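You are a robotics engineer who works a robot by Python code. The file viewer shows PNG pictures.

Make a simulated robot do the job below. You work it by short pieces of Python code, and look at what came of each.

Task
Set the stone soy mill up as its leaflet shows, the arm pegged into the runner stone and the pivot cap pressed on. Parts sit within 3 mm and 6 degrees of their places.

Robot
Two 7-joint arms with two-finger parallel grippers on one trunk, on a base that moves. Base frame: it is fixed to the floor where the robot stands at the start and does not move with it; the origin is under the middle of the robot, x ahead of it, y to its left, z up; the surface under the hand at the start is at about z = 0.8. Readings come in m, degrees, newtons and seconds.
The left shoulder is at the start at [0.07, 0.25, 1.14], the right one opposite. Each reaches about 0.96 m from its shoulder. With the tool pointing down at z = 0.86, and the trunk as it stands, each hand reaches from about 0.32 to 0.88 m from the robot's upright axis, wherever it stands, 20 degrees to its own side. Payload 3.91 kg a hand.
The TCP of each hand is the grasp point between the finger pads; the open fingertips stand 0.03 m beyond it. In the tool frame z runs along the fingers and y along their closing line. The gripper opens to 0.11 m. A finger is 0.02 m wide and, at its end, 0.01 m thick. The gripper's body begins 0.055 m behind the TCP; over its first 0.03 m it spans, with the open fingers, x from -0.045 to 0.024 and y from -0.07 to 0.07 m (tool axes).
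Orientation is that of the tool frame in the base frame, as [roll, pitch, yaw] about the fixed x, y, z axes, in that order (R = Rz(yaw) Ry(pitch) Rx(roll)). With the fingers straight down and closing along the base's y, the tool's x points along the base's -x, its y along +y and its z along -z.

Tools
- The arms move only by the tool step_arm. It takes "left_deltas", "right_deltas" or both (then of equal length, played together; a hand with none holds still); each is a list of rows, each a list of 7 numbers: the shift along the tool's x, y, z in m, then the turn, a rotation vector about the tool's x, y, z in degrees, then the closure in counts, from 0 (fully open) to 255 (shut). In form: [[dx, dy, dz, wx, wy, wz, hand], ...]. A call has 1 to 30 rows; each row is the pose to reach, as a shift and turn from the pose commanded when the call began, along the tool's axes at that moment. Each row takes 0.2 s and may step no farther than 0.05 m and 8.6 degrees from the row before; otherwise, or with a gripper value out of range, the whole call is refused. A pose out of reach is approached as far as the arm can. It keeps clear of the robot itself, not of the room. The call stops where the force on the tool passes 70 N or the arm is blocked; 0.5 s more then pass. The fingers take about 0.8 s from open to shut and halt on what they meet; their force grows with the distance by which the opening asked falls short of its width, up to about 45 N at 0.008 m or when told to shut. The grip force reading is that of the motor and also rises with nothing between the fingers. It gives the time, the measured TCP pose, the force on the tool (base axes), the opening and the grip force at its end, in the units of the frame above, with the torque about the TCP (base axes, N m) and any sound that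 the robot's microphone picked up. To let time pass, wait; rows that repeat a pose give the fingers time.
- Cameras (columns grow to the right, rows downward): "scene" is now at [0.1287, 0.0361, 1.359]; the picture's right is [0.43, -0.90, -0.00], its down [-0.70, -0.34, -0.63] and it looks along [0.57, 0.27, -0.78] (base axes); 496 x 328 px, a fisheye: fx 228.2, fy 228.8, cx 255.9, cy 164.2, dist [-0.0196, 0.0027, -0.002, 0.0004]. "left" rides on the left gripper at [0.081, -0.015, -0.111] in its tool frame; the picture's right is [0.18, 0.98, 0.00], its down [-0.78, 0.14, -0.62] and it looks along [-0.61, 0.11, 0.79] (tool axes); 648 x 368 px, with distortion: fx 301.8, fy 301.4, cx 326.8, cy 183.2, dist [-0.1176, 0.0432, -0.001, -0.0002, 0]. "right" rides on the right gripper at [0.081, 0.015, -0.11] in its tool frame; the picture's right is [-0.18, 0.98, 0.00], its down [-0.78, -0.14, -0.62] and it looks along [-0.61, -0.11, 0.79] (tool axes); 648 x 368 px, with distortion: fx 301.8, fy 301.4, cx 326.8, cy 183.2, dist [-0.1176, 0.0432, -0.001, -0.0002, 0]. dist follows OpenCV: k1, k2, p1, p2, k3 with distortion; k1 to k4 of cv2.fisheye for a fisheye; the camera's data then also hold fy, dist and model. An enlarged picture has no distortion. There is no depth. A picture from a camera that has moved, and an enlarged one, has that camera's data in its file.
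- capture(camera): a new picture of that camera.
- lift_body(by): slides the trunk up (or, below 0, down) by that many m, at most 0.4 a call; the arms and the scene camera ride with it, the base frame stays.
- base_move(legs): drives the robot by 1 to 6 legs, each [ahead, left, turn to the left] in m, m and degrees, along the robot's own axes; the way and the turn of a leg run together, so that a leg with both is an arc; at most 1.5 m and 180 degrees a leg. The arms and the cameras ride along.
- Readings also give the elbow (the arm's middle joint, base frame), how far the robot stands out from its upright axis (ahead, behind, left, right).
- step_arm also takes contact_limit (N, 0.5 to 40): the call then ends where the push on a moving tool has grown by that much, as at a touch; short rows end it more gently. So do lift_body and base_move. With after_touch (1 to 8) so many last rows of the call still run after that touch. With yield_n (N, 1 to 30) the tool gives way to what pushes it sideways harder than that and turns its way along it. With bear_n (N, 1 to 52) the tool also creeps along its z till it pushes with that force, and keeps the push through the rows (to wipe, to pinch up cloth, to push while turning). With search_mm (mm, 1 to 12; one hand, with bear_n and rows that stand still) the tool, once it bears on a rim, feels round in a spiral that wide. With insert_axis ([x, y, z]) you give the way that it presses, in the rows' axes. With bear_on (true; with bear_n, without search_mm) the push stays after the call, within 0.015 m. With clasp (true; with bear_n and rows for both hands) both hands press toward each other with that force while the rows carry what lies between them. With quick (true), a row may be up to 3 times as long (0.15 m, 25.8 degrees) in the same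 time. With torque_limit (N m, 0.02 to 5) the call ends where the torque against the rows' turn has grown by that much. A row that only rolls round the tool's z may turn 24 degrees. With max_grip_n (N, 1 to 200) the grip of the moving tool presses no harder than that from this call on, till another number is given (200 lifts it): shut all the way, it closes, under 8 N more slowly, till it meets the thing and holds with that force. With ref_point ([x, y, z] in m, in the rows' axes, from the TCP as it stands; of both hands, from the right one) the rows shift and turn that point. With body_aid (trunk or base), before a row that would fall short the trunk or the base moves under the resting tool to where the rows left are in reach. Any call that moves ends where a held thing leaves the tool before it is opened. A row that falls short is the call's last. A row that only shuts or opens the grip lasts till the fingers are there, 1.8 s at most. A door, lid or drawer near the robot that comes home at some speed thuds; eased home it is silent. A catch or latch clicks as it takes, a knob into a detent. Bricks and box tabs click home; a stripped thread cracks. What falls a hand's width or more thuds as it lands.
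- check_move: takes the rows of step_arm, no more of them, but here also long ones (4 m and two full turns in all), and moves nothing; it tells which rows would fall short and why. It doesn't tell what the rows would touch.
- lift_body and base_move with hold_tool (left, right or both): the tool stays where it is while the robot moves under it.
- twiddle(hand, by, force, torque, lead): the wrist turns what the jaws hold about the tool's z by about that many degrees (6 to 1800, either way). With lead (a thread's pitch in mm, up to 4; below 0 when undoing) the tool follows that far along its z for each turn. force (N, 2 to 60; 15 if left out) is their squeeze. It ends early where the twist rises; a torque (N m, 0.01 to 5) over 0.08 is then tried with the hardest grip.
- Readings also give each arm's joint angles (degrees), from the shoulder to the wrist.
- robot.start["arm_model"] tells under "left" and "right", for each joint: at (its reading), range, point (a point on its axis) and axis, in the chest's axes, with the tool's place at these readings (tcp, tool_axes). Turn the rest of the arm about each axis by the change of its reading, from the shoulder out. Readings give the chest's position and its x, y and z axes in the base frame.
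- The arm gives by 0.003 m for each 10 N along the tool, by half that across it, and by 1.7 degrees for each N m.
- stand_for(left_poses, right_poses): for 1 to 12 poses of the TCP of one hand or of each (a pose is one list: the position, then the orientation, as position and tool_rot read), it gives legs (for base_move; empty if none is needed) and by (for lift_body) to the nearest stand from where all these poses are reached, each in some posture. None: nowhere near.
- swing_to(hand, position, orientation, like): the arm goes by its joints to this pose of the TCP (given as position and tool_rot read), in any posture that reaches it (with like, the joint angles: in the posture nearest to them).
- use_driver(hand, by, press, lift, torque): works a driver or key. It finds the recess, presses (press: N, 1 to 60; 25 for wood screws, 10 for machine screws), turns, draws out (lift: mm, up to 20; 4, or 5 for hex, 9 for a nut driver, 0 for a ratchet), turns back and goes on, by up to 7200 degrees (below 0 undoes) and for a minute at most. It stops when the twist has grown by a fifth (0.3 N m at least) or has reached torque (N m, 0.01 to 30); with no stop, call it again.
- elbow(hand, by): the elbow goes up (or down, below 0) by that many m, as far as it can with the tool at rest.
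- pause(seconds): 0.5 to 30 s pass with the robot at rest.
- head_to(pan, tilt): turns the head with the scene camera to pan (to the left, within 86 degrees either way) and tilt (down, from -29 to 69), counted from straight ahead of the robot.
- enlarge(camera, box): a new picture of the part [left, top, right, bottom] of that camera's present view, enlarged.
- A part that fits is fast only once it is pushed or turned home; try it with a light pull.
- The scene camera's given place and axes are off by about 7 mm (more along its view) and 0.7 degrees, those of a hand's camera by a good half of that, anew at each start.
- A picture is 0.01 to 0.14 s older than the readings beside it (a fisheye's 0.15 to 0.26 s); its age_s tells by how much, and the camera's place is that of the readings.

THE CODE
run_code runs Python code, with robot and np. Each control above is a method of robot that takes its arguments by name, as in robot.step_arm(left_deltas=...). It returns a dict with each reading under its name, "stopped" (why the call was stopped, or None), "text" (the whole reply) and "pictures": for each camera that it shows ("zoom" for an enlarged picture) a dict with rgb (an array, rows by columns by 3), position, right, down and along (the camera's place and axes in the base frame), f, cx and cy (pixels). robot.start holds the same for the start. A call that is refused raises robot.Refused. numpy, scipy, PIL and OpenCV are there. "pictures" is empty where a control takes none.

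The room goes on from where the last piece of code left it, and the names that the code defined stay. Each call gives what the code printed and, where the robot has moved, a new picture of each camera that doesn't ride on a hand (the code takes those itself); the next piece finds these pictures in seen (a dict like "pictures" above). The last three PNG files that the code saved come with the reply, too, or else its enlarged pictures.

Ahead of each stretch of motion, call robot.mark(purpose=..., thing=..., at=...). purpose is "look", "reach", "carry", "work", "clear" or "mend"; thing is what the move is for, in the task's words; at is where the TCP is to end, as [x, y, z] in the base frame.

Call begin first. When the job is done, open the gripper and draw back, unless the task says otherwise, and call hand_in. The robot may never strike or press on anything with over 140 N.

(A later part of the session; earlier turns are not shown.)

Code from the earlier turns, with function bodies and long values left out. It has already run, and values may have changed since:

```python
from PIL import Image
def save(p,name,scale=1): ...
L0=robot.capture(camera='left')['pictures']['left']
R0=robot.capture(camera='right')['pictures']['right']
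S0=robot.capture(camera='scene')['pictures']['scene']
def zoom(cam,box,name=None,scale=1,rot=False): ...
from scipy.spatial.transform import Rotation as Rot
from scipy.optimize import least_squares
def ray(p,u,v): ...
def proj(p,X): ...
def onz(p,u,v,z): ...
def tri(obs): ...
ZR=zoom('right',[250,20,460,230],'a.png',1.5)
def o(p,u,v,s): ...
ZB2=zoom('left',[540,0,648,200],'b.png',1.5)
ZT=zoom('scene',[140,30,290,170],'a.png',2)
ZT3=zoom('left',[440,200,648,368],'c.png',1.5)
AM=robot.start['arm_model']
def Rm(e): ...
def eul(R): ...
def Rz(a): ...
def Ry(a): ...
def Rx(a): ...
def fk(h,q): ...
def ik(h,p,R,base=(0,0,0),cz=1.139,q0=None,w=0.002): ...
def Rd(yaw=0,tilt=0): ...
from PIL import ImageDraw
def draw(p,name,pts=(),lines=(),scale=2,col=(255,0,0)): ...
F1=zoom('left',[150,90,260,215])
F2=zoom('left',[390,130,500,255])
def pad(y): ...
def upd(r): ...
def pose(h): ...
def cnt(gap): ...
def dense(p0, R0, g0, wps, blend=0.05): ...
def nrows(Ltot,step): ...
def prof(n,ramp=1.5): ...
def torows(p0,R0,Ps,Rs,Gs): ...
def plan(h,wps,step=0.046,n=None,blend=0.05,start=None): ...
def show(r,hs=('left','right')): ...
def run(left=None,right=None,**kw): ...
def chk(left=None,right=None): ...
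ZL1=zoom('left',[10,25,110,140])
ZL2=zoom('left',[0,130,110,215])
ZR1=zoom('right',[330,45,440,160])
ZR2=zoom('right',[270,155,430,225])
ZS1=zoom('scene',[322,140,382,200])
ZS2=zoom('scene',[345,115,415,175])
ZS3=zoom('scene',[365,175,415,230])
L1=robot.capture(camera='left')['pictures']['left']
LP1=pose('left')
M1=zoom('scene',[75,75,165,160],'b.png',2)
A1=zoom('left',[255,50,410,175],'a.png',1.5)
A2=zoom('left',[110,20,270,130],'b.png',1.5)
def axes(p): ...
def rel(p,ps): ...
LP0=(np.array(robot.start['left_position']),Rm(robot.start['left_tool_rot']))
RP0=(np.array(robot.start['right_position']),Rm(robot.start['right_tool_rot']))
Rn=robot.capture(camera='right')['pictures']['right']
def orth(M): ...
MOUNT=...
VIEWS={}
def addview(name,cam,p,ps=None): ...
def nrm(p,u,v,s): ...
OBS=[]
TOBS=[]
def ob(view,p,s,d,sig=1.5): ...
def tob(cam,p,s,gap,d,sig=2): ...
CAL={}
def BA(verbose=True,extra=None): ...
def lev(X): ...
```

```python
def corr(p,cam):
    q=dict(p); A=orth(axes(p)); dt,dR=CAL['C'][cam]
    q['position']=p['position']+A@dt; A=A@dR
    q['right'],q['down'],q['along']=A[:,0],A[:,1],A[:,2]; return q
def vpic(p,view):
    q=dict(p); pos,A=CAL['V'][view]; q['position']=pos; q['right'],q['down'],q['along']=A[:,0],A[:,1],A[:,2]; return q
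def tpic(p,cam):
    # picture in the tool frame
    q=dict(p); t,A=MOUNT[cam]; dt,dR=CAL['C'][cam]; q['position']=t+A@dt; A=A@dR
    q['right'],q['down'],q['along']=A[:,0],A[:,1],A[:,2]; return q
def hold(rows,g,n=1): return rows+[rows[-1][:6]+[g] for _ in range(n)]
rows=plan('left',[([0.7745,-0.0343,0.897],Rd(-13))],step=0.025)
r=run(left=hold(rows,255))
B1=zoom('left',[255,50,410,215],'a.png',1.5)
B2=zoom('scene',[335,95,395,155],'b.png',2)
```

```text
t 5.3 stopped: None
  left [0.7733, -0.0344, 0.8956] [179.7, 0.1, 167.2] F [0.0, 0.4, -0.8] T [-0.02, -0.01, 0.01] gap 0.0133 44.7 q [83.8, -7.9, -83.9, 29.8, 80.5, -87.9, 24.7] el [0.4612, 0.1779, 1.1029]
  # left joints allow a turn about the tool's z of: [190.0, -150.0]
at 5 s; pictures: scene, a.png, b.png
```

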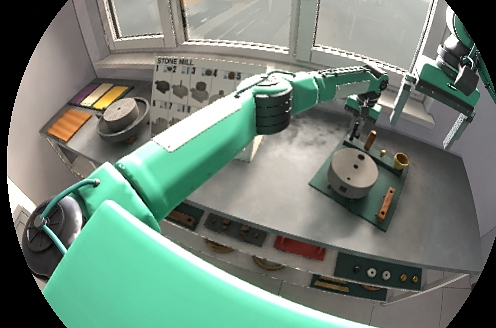

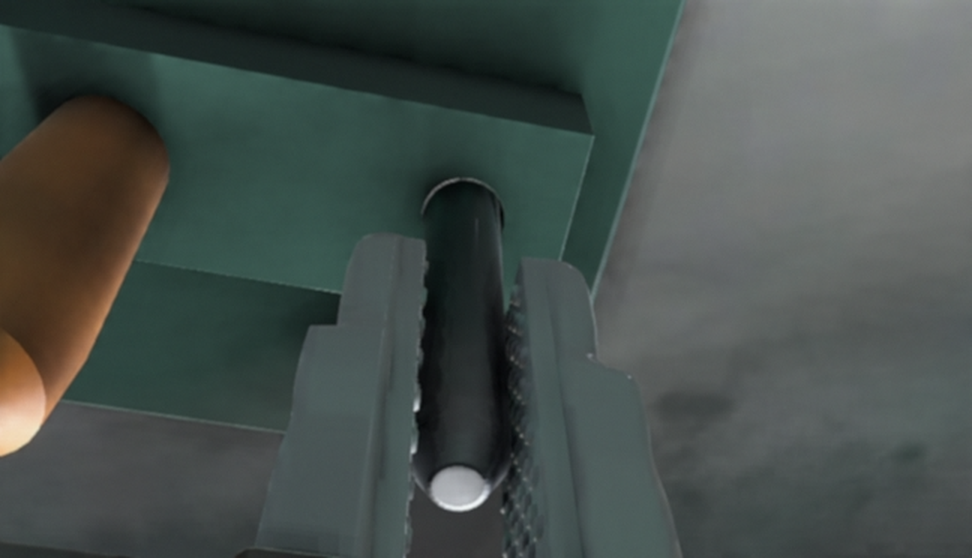

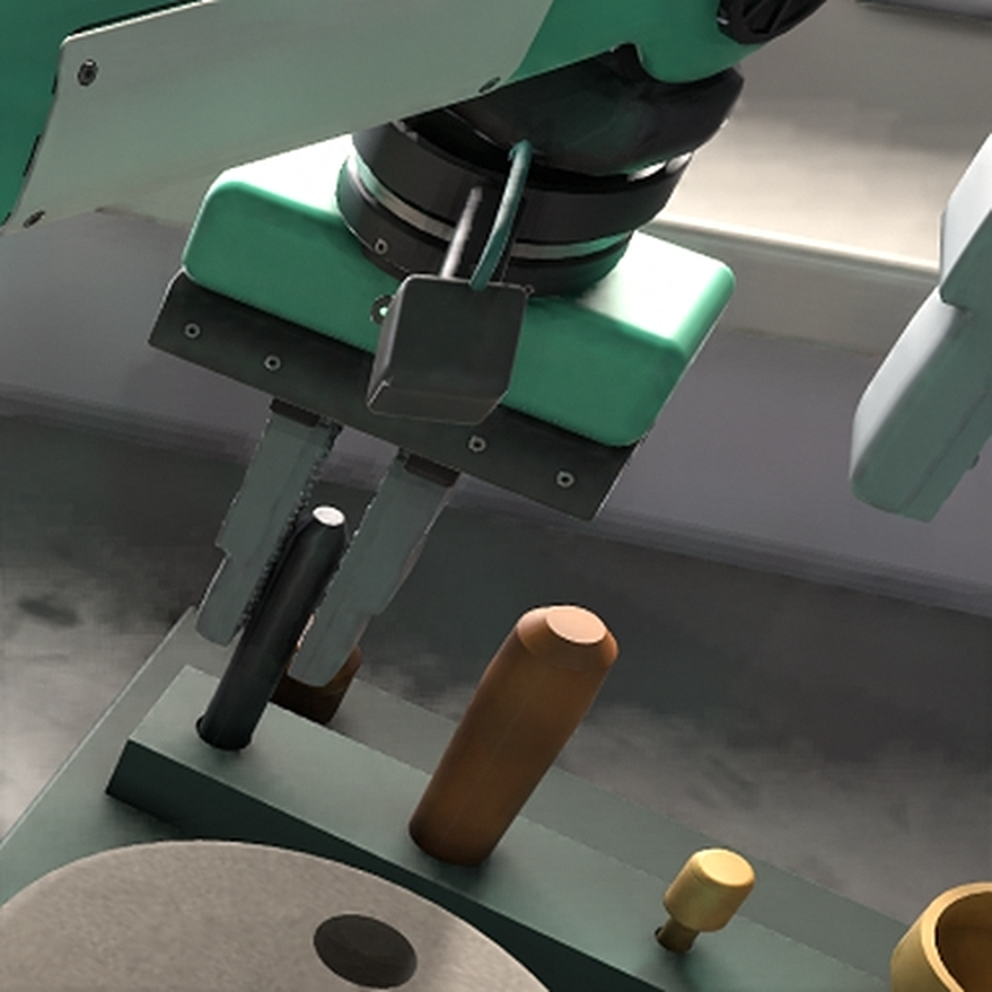

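```python
LP2=pose('left'); addview('L2','left',B1,LP2)
ob('L2',B1,1.5,dict(pintop=(459,487),pinhole=(463,214),rackFL=(593,135)))
tob('left',B1,1.5,0.0133,{(1,-1):(424,240),(1,1):(522,259)})
X=BA(verbose=False,extra=lev); print({k:X[k] for k in('pintop','pinhole','center','captop')},CAL['C']['left'][0])
t=tpic(B1,'left'); print('pin top in tool',LP2[1].T@(X['pintop']-LP2[0]))
M1c=corr(M1,'scene')
for z in (0.89,0.90,0.91,0.92):
    c=onz(*o(M1c,587,495,2),z)
    print(z,c,[round(np.linalg.norm(onz(*o(M1c,u,v,2),z)-c),4) for u,v in [(640,419),(735,462),(433,532),(520,581),(660,548),(520,440)]])
print('spout',[onz(*o(M1c,u,v,2),0.875) for u,v in [(345,514),(412,470),(408,531),(462,483)]])
c=X['center']; q=vpic(ZR1,'R0')
print([round(np.linalg.norm(onz(*o(q,u,v,1.5),c[2]-0.002)-c),4) for u,v in [(234,350),(729,270),(450,545),(300,490),(650,466)]])
```

```text
{'pintop': array([ 0.7742, -0.0345,  0.9085]), 'pinhole': array([ 0.7736, -0.0343,  0.8307]), 'center': array([ 0.6041, -0.0607,  0.8825]), 'captop': array([ 0.8231, -0.0516,  0.8341])} [0.001  0.0013 0.0052]
pin top in tool [-0.0009  0.0002 -0.0129]
0.89 [0.5009 0.8344 0.89  ] [np.float64(0.0766), np.float64(0.0776), np.float64(0.0766), np.float64(0.0766), np.float64(0.0777), np.float64(0.0836)]
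0.9 [0.493  0.8173 0.9   ] [np.float64(0.075), np.float64(0.0759), np.float64(0.0749), np.float64(0.075), np.float64(0.0761), np.float64(0.0818)]
0.91 [0.4852 0.8003 0.91  ] [np.float64(0.0733), np.float64(0.0743), np.float64(0.0733), np.float64(0.0734), np.float64(0.0744), np.float64(0.08)]
0.92 [0.4774 0.7832 0.92  ] [np.float64(0.0717), np.float64(0.0726), np.float64(0.0717), np.float64(0.0717), np.float64(0.0728), np.float64(0.0782)]
spout [array([0.4395, 0.9683, 0.875 ]), array([0.4852, 0.9734, 0.875 ]), array([0.4445, 0.9216, 0.875 ]), array([0.4891, 0.9354, 0.875 ])]
[np.float64(0.0743), np.float64(0.0741), np.float64(0.0746), np.float64(0.0745), np.float64(0.0751)]
at 5 s; pictures: none, as the robot has not moved
```

```python
p0,R0_=pose('left')
rows=plan('left',[([p0[0],p0[1],0.985],Rd(-13)),([0.62,0.09,1.03],Rd(-8)),([0.50,0.32,1.03],Rd(5)),([0.485,0.62,1.03],Rd(22)),([0.49,0.815,1.025],Rd(30))],blend=0.05)
print(len(rows)); chk(left=rows)
robot.mark(purpose='carry',thing='pivot pin',at=[0.49,0.815,0.97])
r=run(left=rows)
L3=robot.capture(camera='left')['pictures']['left']; save(L3,'a.png',1.5); LP3=pose('left')
C1=zoom('left',[250,20,410,215],'b.png',1.5)
C2=zoom('scene',[95,75,150,140],'c.png',2)
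```

```text
25
every row is in reach
t 10.8 stopped: None
  left [0.4874, 0.8176, 1.0225] [-179.8, 0.1, -149.8] F [0.7, 0.5, -1.7] T [-0.02, -0.01, 0.01] gap 0.0133 45.8 q [81.4, 79.1, -66.2, 54.6, 79.8, -101.2, 4.4] el [0.1635, 0.6387, 1.1465]
  # left joints allow a turn about the tool's z of: [170.0, -160.0]
at 11 s; pictures: scene, a.png, b.png, c.png
```

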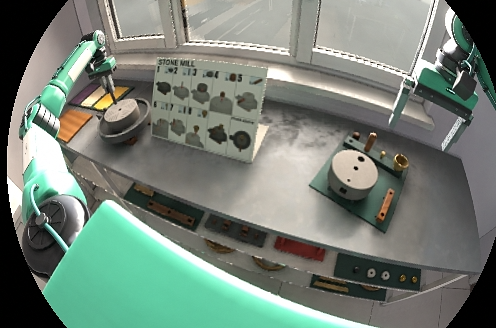

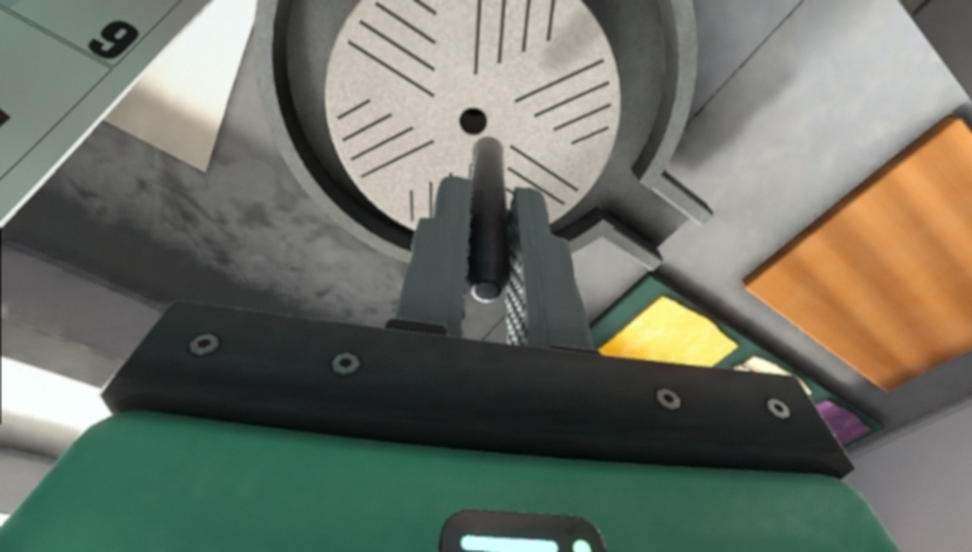

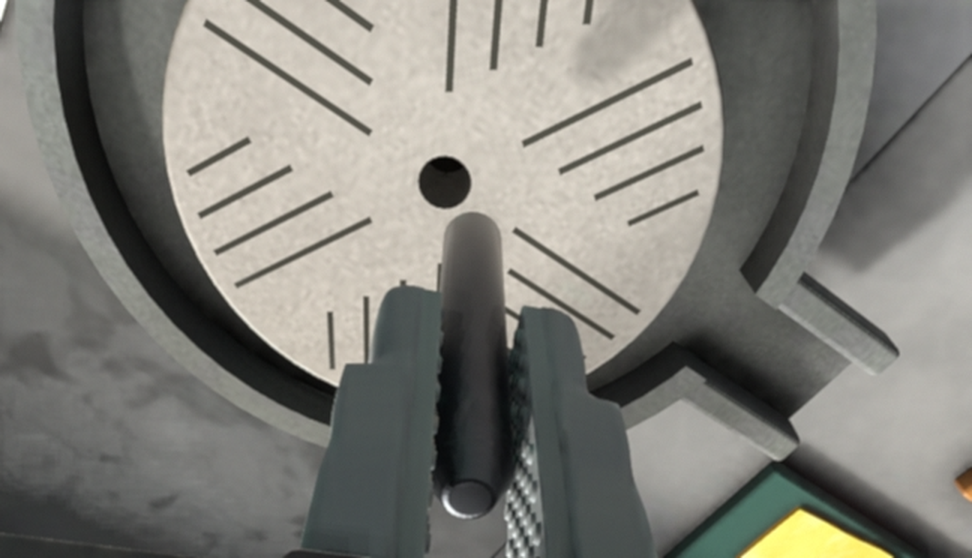

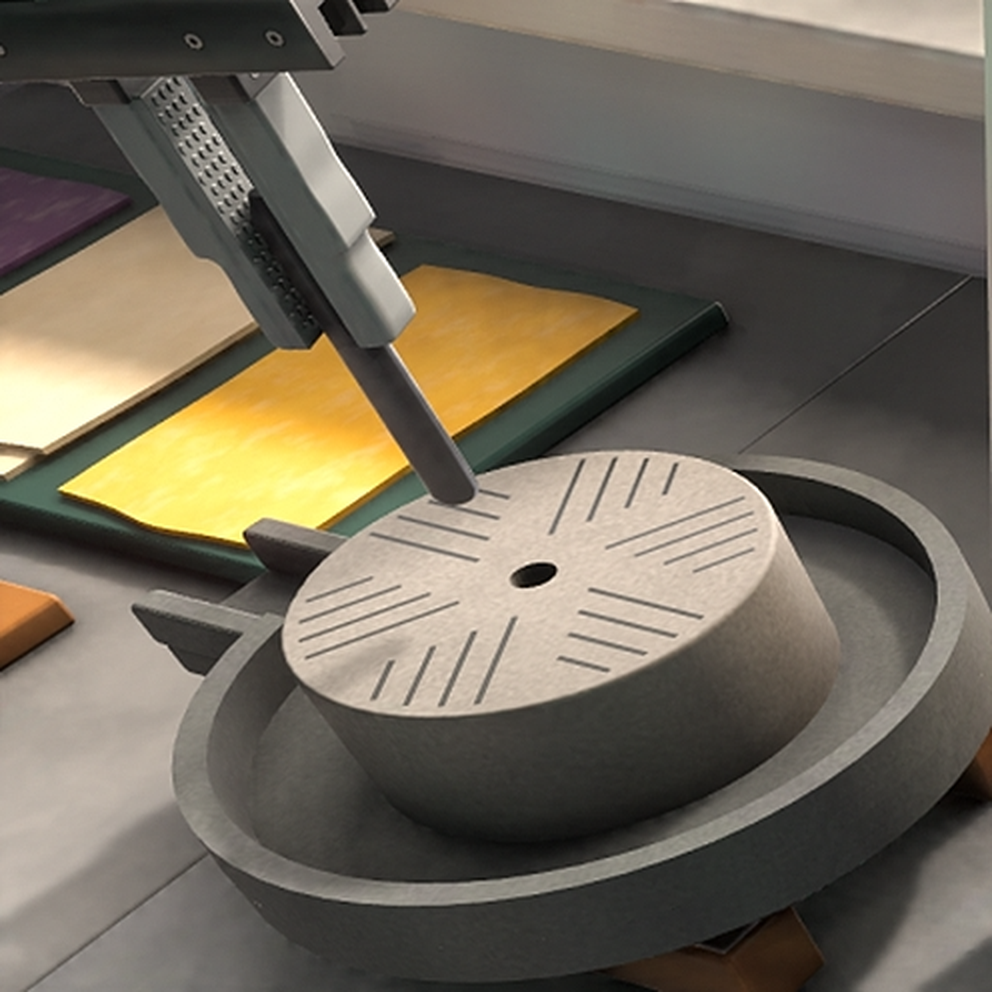

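```python
addview('L3','left',L3,LP3); addview('S1','scene',C2)
ob('L3',C1,1.5,dict(bed=(444.5,182),g1i=(515,230),g1o=(638,312),g1bi=(510,271),g1bo=(612,336),g2i=(524,144),g2o=(691,62),g3i=(449,91),g4i=(371,132),g4o=(206,22),g5i=(371,220),g5o=(236,285)))
ob('S1',C2,2,dict(bed=(534,575),g1i=(477,561),g1o=(371,535),g1bi=(489,540),g1bo=(398,517),g2i=(458,603),g2o=(304,658),g3i=(514,617),g4i=(593,590),g4o=(701,619),g5i=(606,548),g5o=(744,498)))
ob('L3',C1,1.5,dict(pinbot=(472,239),sp1=(877,374),sp2=(779,460)),3); ob('S1',C2,2,dict(pinbot=(455,493),sp1=(131,606),sp2=(243,529)),4)
def lev2(X): return lev(X)+[(X[k][2]-X['bed'][2])/0.0004 for k in X if k[0]=='g']
X=BA(extra=lev2)
pos,A=CAL['V']['L3']; t,Am=MOUNT['left']; dt,dR=CAL['C']['left']
def handpose(view):
    cam=VIEWS[view][0]; pos,A=CAL['V'][view]; t,Am=MOUNT[cam]; dt,dR=CAL['C'][cam]
    R=A@(Am@dR).T; return pos-R@(t+Am@dt),R
hp=handpose('L3'); print('hand',hp[0],eul(hp[1]),'pinbot in tool',hp[1].T@(X['pinbot']-hp[0]))
for a,b in(('g1i','g1o'),('g1bi','g1bo'),('g4o','g4i'),('g2i','g2o'),('g5o','g5i')):
    d=X[b]-X[a]; print(a,np.degrees(np.arctan2(d[1],d[0])))
d=(X['sp1']+X['sp2'])/2-X['bed']; print('spout',np.degrees(np.arctan2(d[1],d[0])))
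q=vpic(C1,'L3'); print([round(np.linalg.norm(onz(*o(q,u,v,1.5),X['bed'][2])-X['bed']),4) for u,v in [(163,125),(722,130),(419,182),(471,182)]])
```

```text
left [0.0009 0.0012 0.0052] [-0.0267 -0.0229  0.0616]
right [-0.0019  0.0021  0.0068] [0.1104 0.1586 0.0433]
scene [0.0018 0.001  0.0056] [ 0.3937  0.2509 -0.1663]
finger [-0.0002  0.0009 -0.0001] rms 0.5784519050597766
L0 [-0.     -0.0002  0.0001] [-0.0214 -0.003  -0.0137]
L1 [-0.0001 -0.0003 -0.0002] [ 0.0244  0.0033 -0.0115]
R0 [-0.0001  0.0003  0.0001] [ 0.026   0.0082 -0.0014]
S0 [-0. -0.  0.] [0.0072 0.0024 0.0292]
L2 [0.0003 0.0002 0.    ] [-0.0304 -0.0038  0.0068]
L3 [-0.  0.  0.] [0.0119 0.0103 0.0218]
S1 [ 0. -0. -0.] [-0.0087 -0.009  -0.0296]
  outlier L3 sp1 [ 2.7094 -0.2161]
  outlier L3 sp2 [ 2.8638 -0.5585]
  outlier S1 sp1 [ 3.5987 -0.6552]
  outlier S1 sp2 [ 3.1286 -1.1625]
tool res [ 0.  -0.2  0.1 -0.2 -0.4  0.1  0.   0.3 -0.3 -0.   0.6  0.3 -0.   0.1 -0.3 -0.4  0.  -0.   0.2  1.   0.1  0.4  0.2 -1. ]
armbig [ 0.5169 -0.1831  0.8353]
armsmall [ 0.6033 -0.2037  0.8354]
bed [0.4932 0.8114 0.9026]
captop [ 0.823  -0.0516  0.8345]
center [ 0.6041 -0.0605  0.8827]
feed [ 0.6488 -0.0711  0.8828]
g1bi [0.5011 0.8423 0.9025]
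g1bo [0.4967 0.8806 0.9026]
g1i [0.4908 0.8352 0.9026]
g1o [0.4858 0.8805 0.9025]
g2i [0.4716 0.8211 0.9026]
g2o [0.4296 0.8395 0.9027]
g3i [0.4742 0.7977 0.9028]
g4i [0.4959 0.7881 0.9024]
g4o [0.5003 0.7425 0.9028]
g5i [0.5148 0.8024 0.9027]
g5o [0.5567 0.7837 0.9028]
handletop [ 0.7599 -0.0978  0.9067]
hopper [ 0.7274 -0.2235  0.8717]
lcap [0.6222 0.3846 0.9835]
leafBL [0.4988 0.6614 0.807 ]
leafBR [0.5447 0.2497 0.8053]
lpin [0.6228 0.5466 0.9953]
peghole [ 0.5507 -0.0477  0.8827]
pegtop [ 0.7456 -0.1556  0.8584]
pinbot [0.4904 0.8195 0.9337]
pinhole [ 0.7736 -0.0343  0.8311]
pintop [ 0.7741 -0.0345  0.9088]
rackBL [ 0.7992 -0.0196  0.8291]
rackFL [ 0.7599 -0.0107  0.8306]
sockTL [ 0.5345 -0.0335  0.8659]
sockTR [ 0.5297 -0.0536  0.8659]
sp1 [0.4536 0.9912 0.8607]
sp2 [0.5012 0.9936 0.864 ]
hand [0.4871 0.8175 1.023 ] [-179.8259    0.0885 -149.802 ] pinbot in tool [-0.0037  0.0004  0.0893]
g1i 96.19987282515518
g1bi 96.59690470807516
g4o 95.51574164856618
g2i 156.2984157548998
g5o 155.9174985954278
spout 95.00338556919371
[np.float64(0.075), np.float64(0.0747), np.float64(0.0069), np.float64(0.0073)]
at 11 s; pictures: none, as the robot has not moved
```

```python
def circ(c,r,R=np.eye(3),n=48):
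    a=np.linspace(0,2*np.pi,n); return np.array(c)+(R@np.stack([r*np.cos(a),r*np.sin(a),0*a])).T
def drawcrop(p,name,box,k,pts=(),lines=(),col=(255,0,0)):
    l,t,r_,b=box
    im=Image.fromarray(p['rgb']).crop(box).resize(((r_-l)*k,(b-t)*k),Image.BICUBIC); d=ImageDraw.Draw(im)
    T=lambda X:(proj(p,X)-[l,t]+0.5)*k-0.5
    for X_ in pts:
        u,v=T(X_)[0]; d.line([u-5,v,u+5,v],fill=col); d.line([u,v-5,u,v+5],fill=col)
    for L in lines: d.line([tuple(x) for x in T(L)],fill=col)
    im.save(name)
W=lambda v,hp=hp: hp[0]+hp[1]@np.array(v)
ls=[circ(W([-0.001,0,z]),0.0068,hp[1]) for z in (0.04,0.06,0.086)]
drawcrop(vpic(C2,'S1'),'a.png',(130,130,310,310),5,lines=ls)
drawcrop(vpic(C1,'L3'),'b.png',(240,90,380,230),6,lines=ls)
```

```text
at 11 s; pictures: a.png, b.png
```

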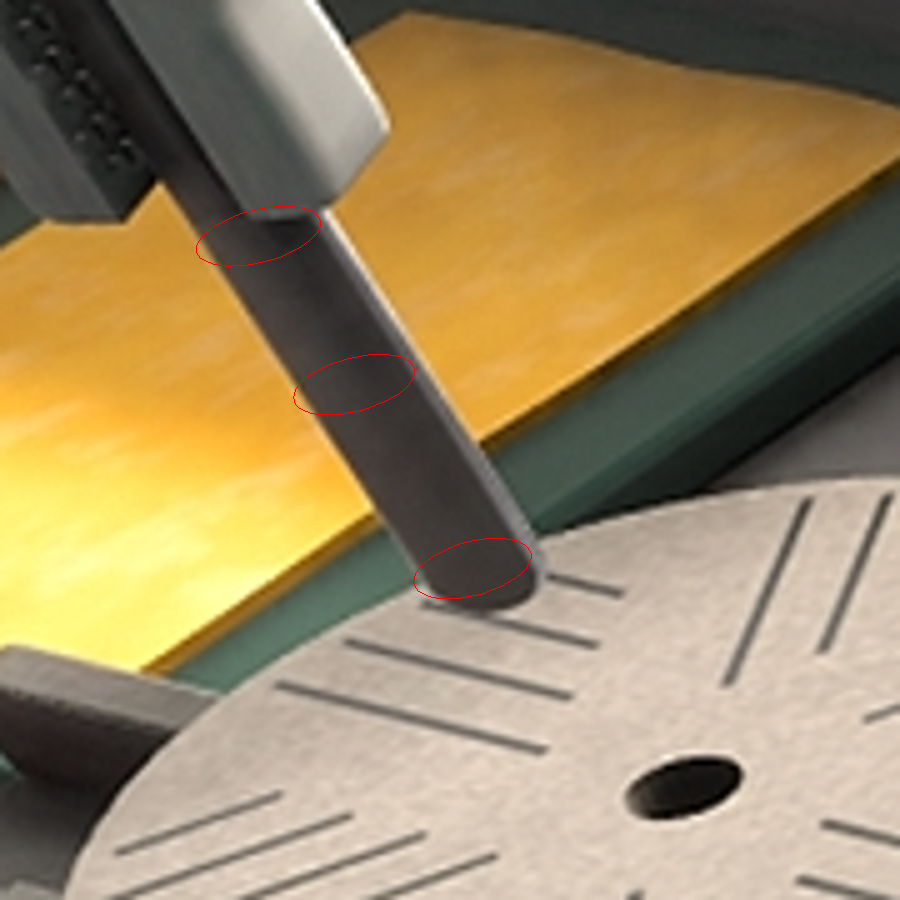

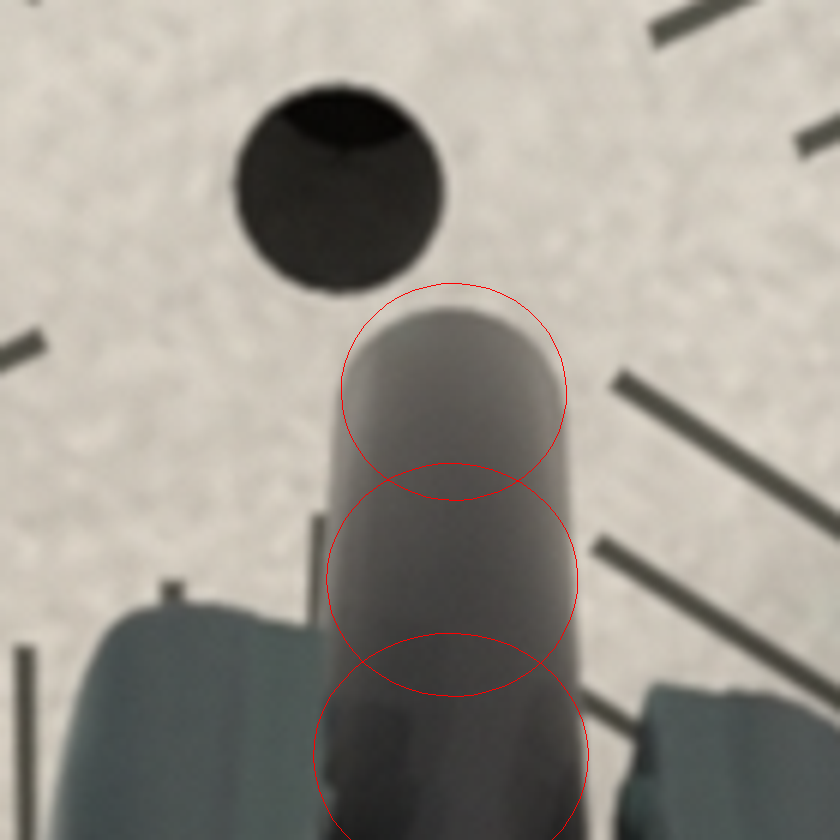

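```python
tip=np.array([-0.0025,0,0.088]); Rt=Rd(30.2)
tgt=X['bed']+[0,0,0.005]-Rt@tip
rows=plan('left',[(tgt,Rt)],n=3,start=hp)
r=run(left=rows)
LP4=pose('left'); C3=zoom('left',[270,40,380,150],'a.png',1.5); C4=zoom('scene',[102,85,142,125],'b.png',2)
print(tgt)
```

```text
t 12.7 stopped: None
  left [0.4924, 0.8075, 0.9953] [-179.8, -0.1, -149.8] F [0.0, -0.2, -1.9] T [0.04, 0.02, 0.0] gap 0.0133 45.1 q [77.7, 79.5, -66.6, 56.6, 82.0, -97.9, 6.2] el [0.1606, 0.6393, 1.1404]
  # left joints allow a turn about the tool's z of: [170.0, -160.0]
[0.4911 0.8101 0.9956]
at 13 s; pictures: scene, a.png, b.png
```

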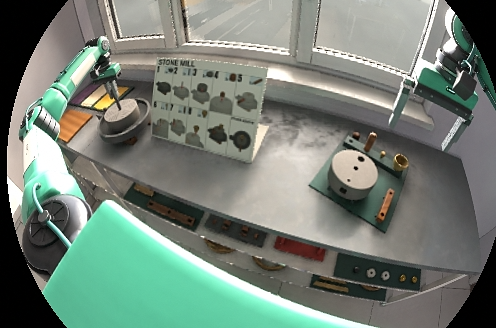

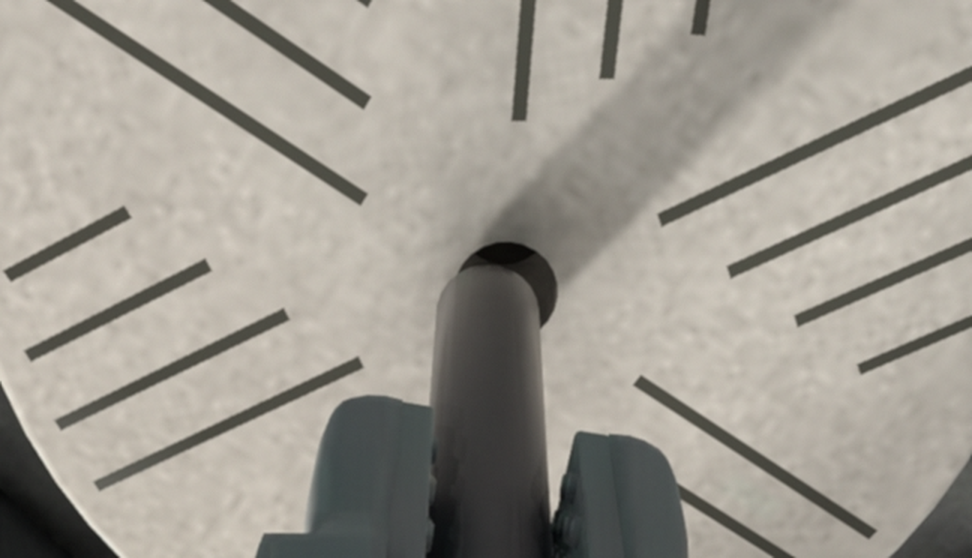

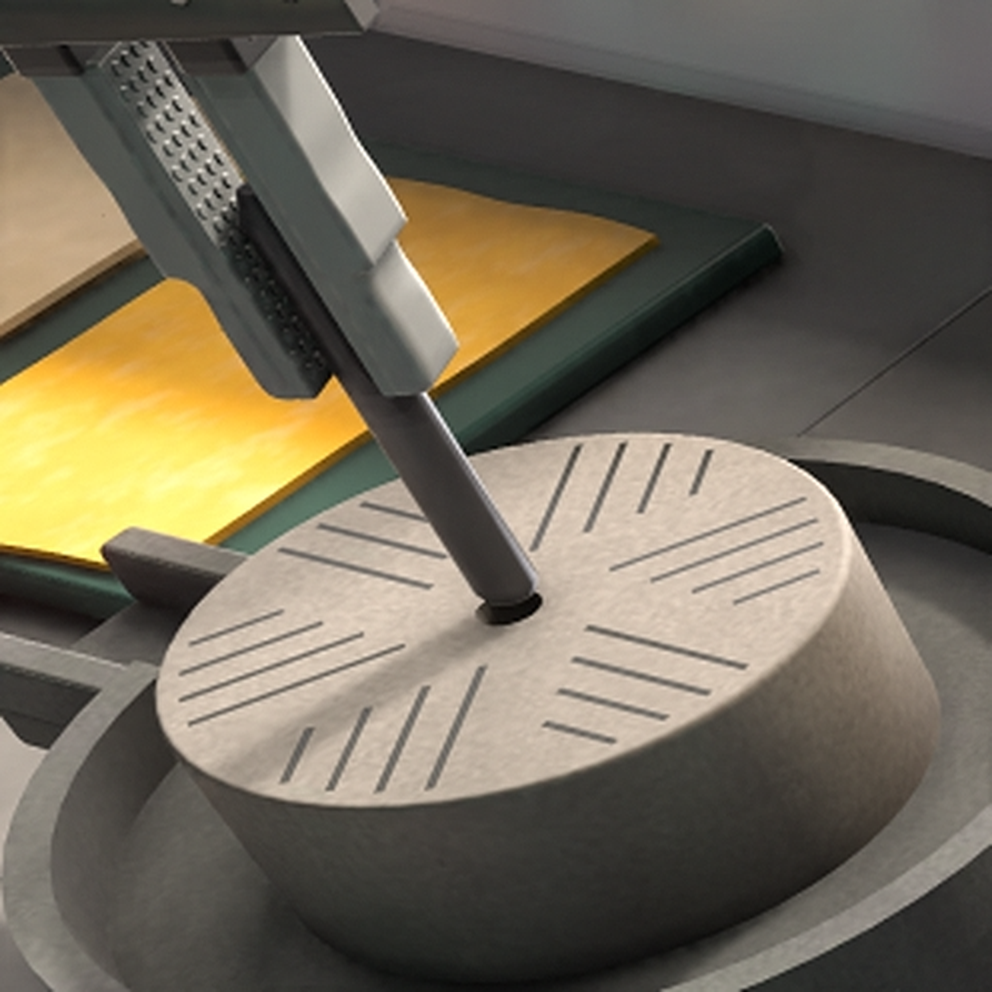

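```python
addview('L4','left',C3,LP4)
ob('L4',C3,1.5,dict(g1i=(638,380),g1o=(873,533),g2i=(660,219),g3i=(519,121),g4i=(364,199),g5i=(361,363),g5o=(97,486),bed=(506,291)))
OBS=[x for x in OBS if x[1] not in('sp1','sp2','pinbot')]
X=BA(verbose=False,extra=lev2); hp=handpose('L4'); print(hp[0],eul(hp[1]),X['bed'],'hole in tool',hp[1].T@(X['bed']-hp[0]),C3['position'])
W=lambda v,hp=hp: hp[0]+hp[1]@np.array(v)
drawcrop(vpic(C3,'L4'),'a.png',(260,130,400,270),6,lines=[circ(W([-0.0025,0,0.086]),0.0068,hp[1]),circ(X['bed'],0.0071)])
drawcrop(corr(C4,'scene'),'b.png',(190,220,310,340),7,lines=[circ(W([-0.0025,0,0.086]),0.0068,hp[1]),circ(X['bed'],0.0071)])
```

```text
[0.4923 0.8086 0.9958] [-179.8232   -0.0678 -149.8688] [0.4923 0.8111 0.9036] hole in tool [-0.0014  0.0024  0.0922] [0.429  0.7569 1.107 ]
at 13 s; pictures: a.png, b.png
```

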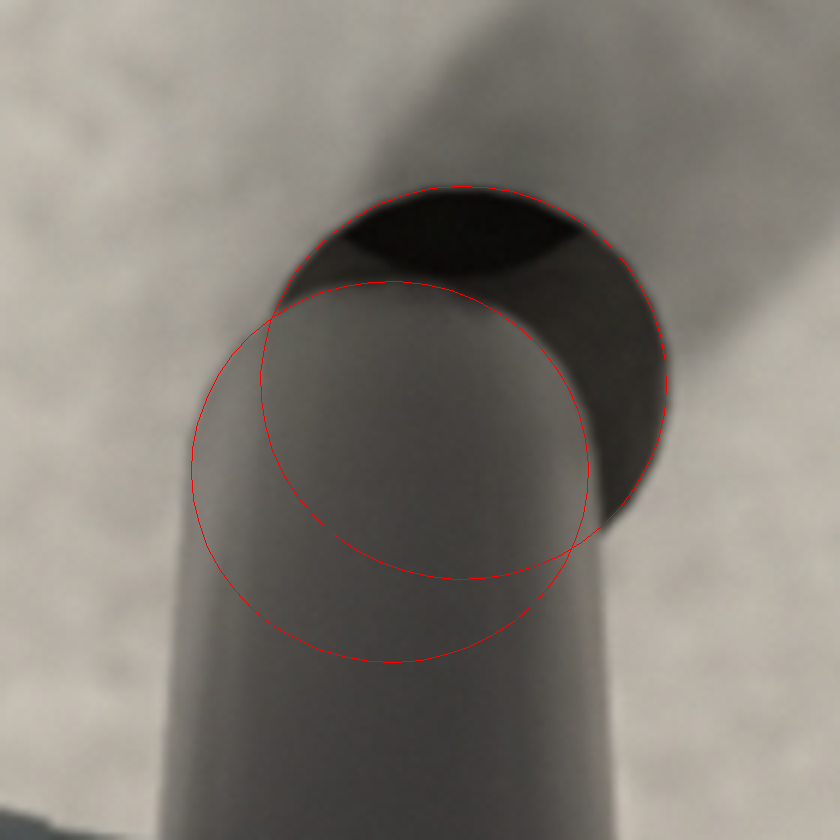

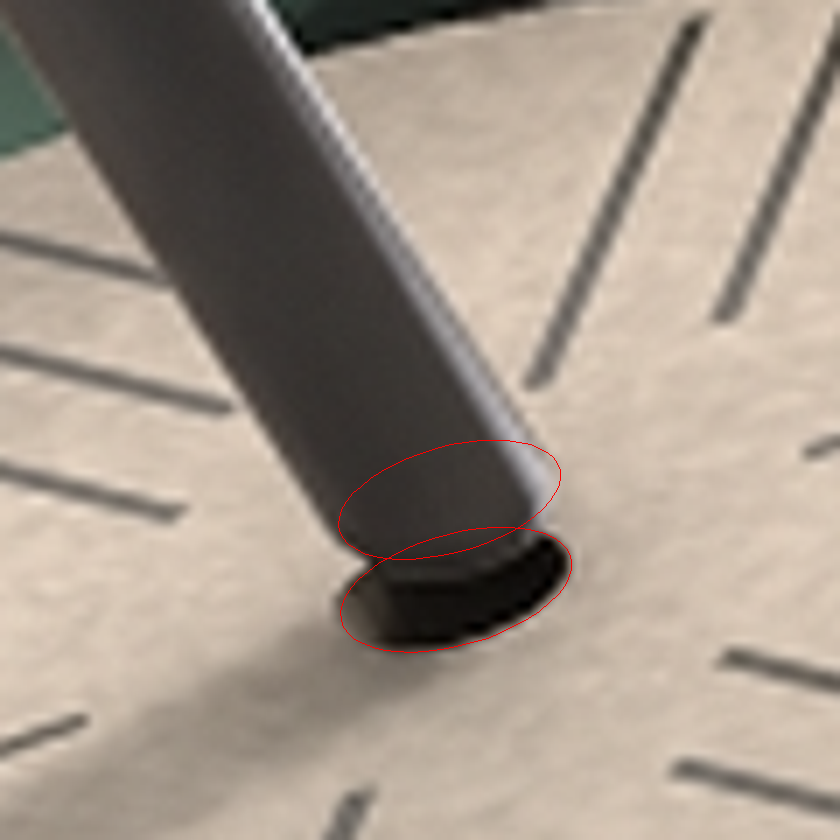

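```python
rows=[[0.001,0.0024,z,0,0,0,255] for z in (0.001,0.003,0.007,0.012,0.017,0.022,0.027,0.032,0.037)]
r=run(left=rows,contact_limit=8)
C5=zoom('left',[270,40,380,150],'a.png',1.5); C6=zoom('scene',[102,85,142,125],'b.png',2)
```

```text
t 14.8 stopped: None
  left [0.4894, 0.8092, 0.9624] [-180.0, 0.4, -149.8] F [1.5, 2.7, 5.4] T [0.11, -0.03, 0.01] gap 0.0133 44.8 q [73.2, 80.2, -67.3, 57.4, 84.3, -93.1, 6.6] el [0.1553, 0.6388, 1.132]
  # left joints allow a turn about the tool's z of: [170.0, -160.0]
at 15 s; pictures: scene, a.png, b.png
```

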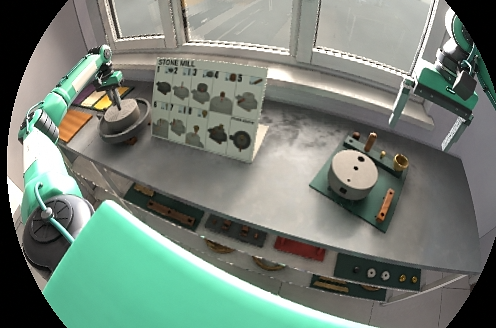

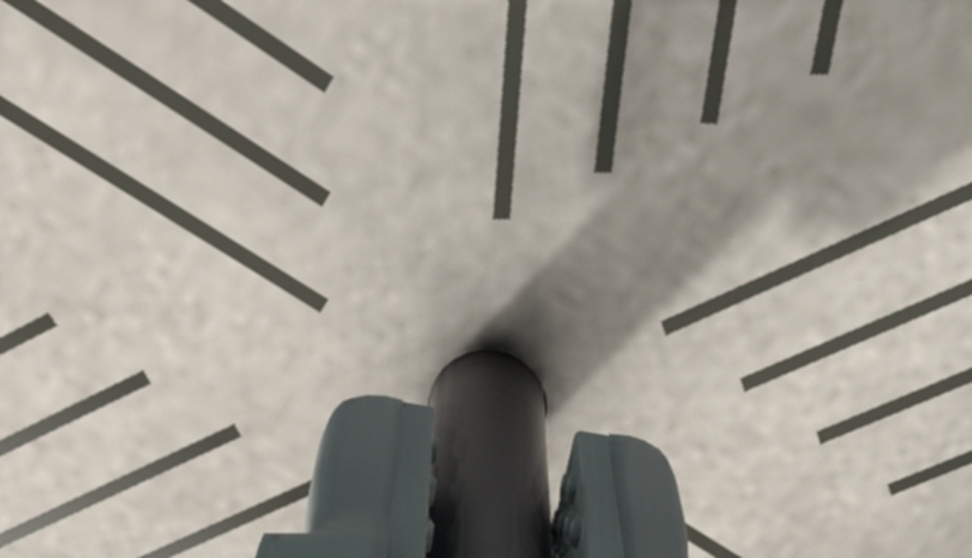

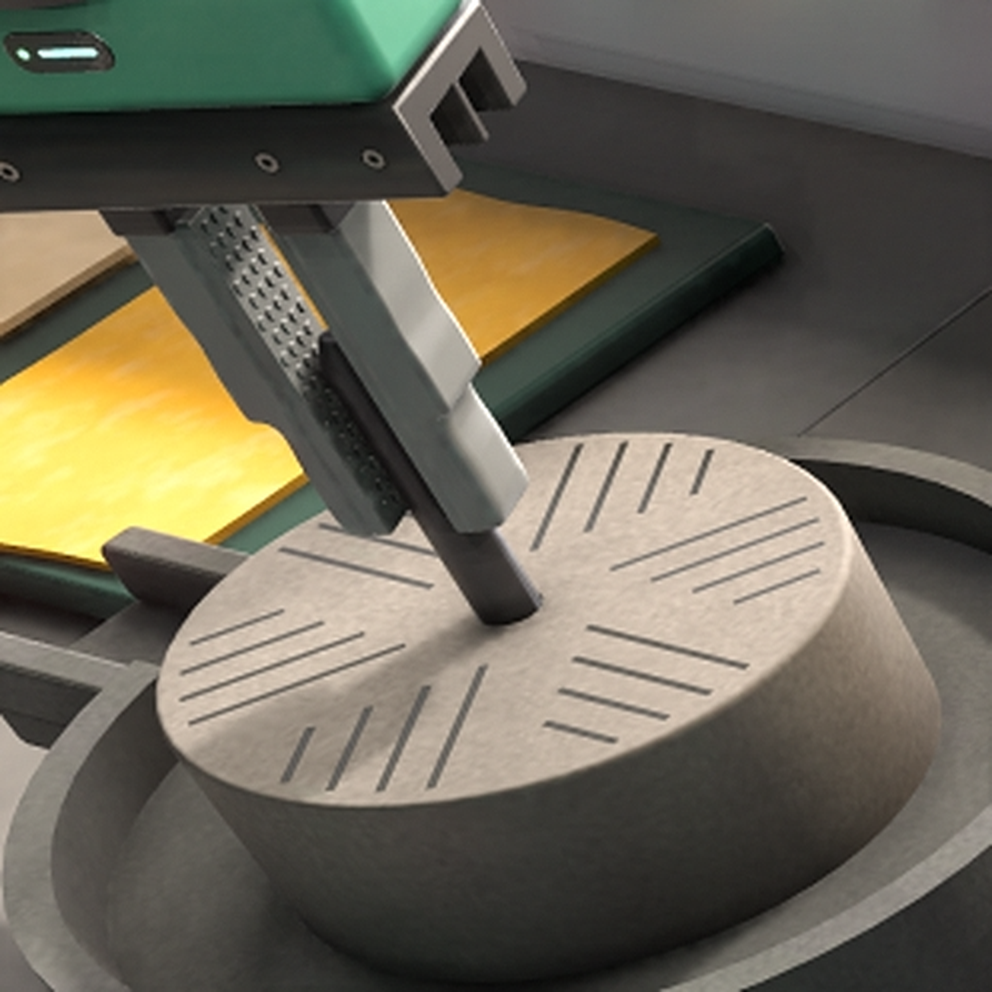

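```python
robot.mark(purpose='work',thing='pivot pin',at=[0.49,0.81,0.961])
rows=[[-0.0005,0.0002,z,0,0,0,255] for z in (0.002,0.004,0.004)]
r=run(left=rows,contact_limit=14)
C5=zoom('left',[270,40,380,215],'a.png',1.5)
```

```text
t 15.6 stopped: None
  left [0.4895, 0.8096, 0.9623] [-179.8, 0.1, -149.7] F [-1.7, -0.4, 17.3] T [-0.04, 0.13, -0.07] gap 0.0133 44.6 q [73.1, 79.7, -67.2, 56.3, 84.4, -93.2, 6.0] el [0.156, 0.6442, 1.1316]
  # left joints allow a turn about the tool's z of: [170.0, -160.0]
at 16 s; pictures: scene, a.png
```

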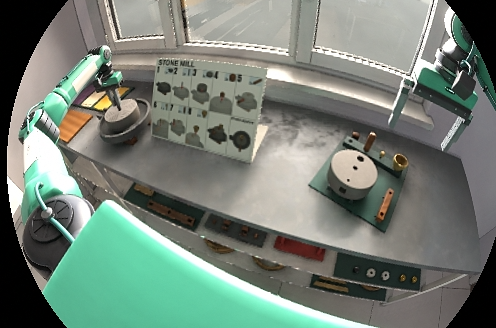

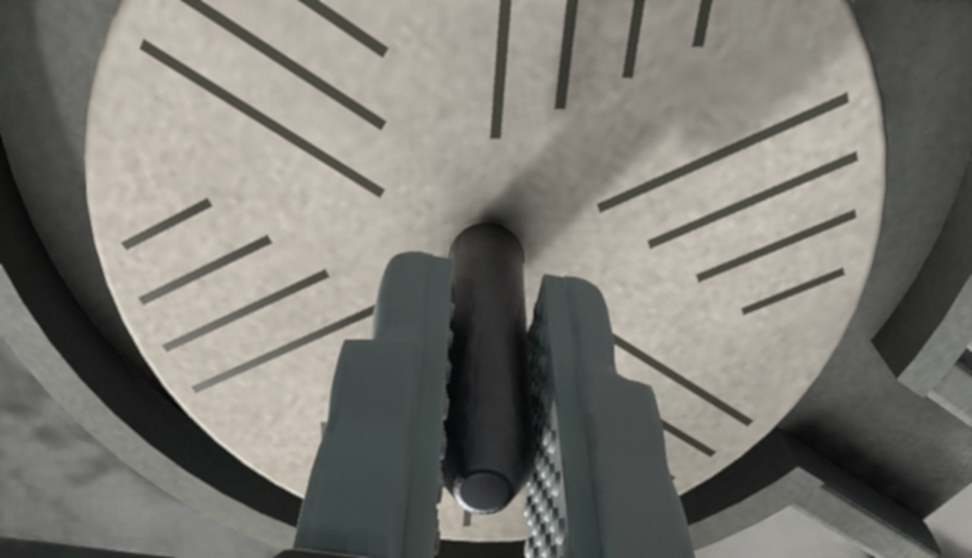

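```python
X=CAL['X']; c=X['center']; q=vpic(ZS1,'S0')
drawcrop(q,'a.png',(0,0,496,496),2,lines=[circ(c-[0,0,0.002],0.075),circ(c-[0,0,0.053],0.075),circ(c-[0,0,0.058],0.075)])
for uv in [(272,744),(367,798)]:
    o_,d=ray(*o(q,*uv,2)); 
    a=d[:2]@d[:2]; b=2*d[:2]@(o_-c)[:2]; cc=(o_-c)[:2]@(o_-c)[:2]-0.075**2; s=(-b-np.sqrt(b*b-4*a*cc))/(2*a); print('socket bottom',o_+s*d)
def clasp_pose(h,c,zc,ax,al,back=0.0,camin=True,Rr=0.075,hw=0.055):
    # ax: turn of the clasp axis from base y; al: dip of the tool below level
    s=1 if h=='left' else -1
    inw=Rz(ax)@np.array([0,-s,0.]); up=np.array([0,0,1.]); ca,sa=np.cos(np.radians(al)),np.sin(np.radians(al))
    z=inw*ca-up*sa; xu=inw*sa+up*ca; x=xu if camin else -xu
    R=np.stack([x,np.cross(z,x),z],1)
    corner=np.array([c[0],c[1],zc])-inw*(np.sqrt(Rr**2-hw**2)+back)
    return corner-0.03*z-0.01*xu,R
for al in (45,60):
  for ax in (-13,-20):
    for h in('left','right'):
      for ci in (True,False):
        p,R=clasp_pose(h,c,0.86,ax,al,camin=ci); q0=np.array(AM[h]['at']); q0[6]=(140 if ci else -20) if h=='left' else (-10 if ci else -165)
        print(al,ax,h,ci,ik(h,p,R,q0=q0))
```

```text
socket bottom [ 0.534  -0.0338  0.846 ]
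socket bottom [ 0.5294 -0.0535  0.846 ]
45 -13 left True (array([ 58.,  24., -58.,  82.,  96., -76., 122.]), 0.0, 0.0, array([0.3858, 0.3988, 0.9512]))
45 -13 left False (array([ 57.,  24., -58.,  82.,  96., -76., -58.]), 0.0, 0.0, array([0.3852, 0.3977, 0.9494]))
45 -13 right True (array([ 57.,  49., -66., 104., -87.,  54., -34.]), 0.0, 0.0, array([ 0.3029, -0.539 ,  0.9951]))
45 -13 right False (array([ 113.,   35., -147.,  104., -164.,  -16., -109.]), 0.0045, 3.5, array([ 0.3771, -0.4739,  1.2554]))
45 -20 left True (array([ 59.,  21., -58.,  75.,  99., -81., 113.]), 0.0, 0.0, array([0.3981, 0.3786, 0.9577]))
45 -20 left False (array([ 59.,  21., -58.,  75.,  98., -81., -67.]), 0.0, 0.0, array([0.3974, 0.3774, 0.9556]))
45 -20 right True (array([ 57.,  50., -68., 108., -95.,  50., -22.]), 0.0, 0.0, array([ 0.2954, -0.5472,  0.9994]))
45 -20 right False (array([ 114.,   36., -147.,  109., -164.,   -8., -105.]), 0.0023, 1.8, array([ 0.3719, -0.4783,  1.2607]))
60 -13 left True (array([ 64.,  23., -65.,  83.,  87., -81., 131.]), 0.0, 0.0, array([0.409 , 0.3864, 0.9859]))
60 -13 left False (array([ 64.,  23., -65.,  83.,  88., -81., -49.]), 0.0, 0.0, array([0.4092, 0.3868, 0.9867]))
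60 -13 right True (array([ 65.,  45., -72., 103., -95.,  67., -24.]), 0.0, 0.0, array([ 0.3394, -0.5182,  1.0221]))
60 -13 right False (array([ 119.,   29., -147.,  112.,  -94.,   12., -172.]), 0.0148, 11.3, array([ 0.3839, -0.4355,  1.2973]))
60 -20 left True (array([ 66.,  20., -65.,  78.,  90., -84., 122.]), 0.0, 0.0, array([0.4169, 0.3712, 0.991 ]))
60 -20 left False (array([ 66.,  20., -65.,  78.,  90., -84., -58.]), 0.0, 0.0, array([0.4169, 0.3713, 0.991 ]))
60 -20 right True (array([  65.,   46.,  -72.,  107., -100.,   65.,  -13.]), 0.0, 0.0, array([ 0.3342, -0.5231,  1.0214]))
60 -20 right False (array([ 117.,   32., -143.,  112.,  -90.,   17., -172.]), 0.0088, 6.7, array([ 0.3805, -0.4501,  1.2858]))
at 16 s; pictures: a.png
```

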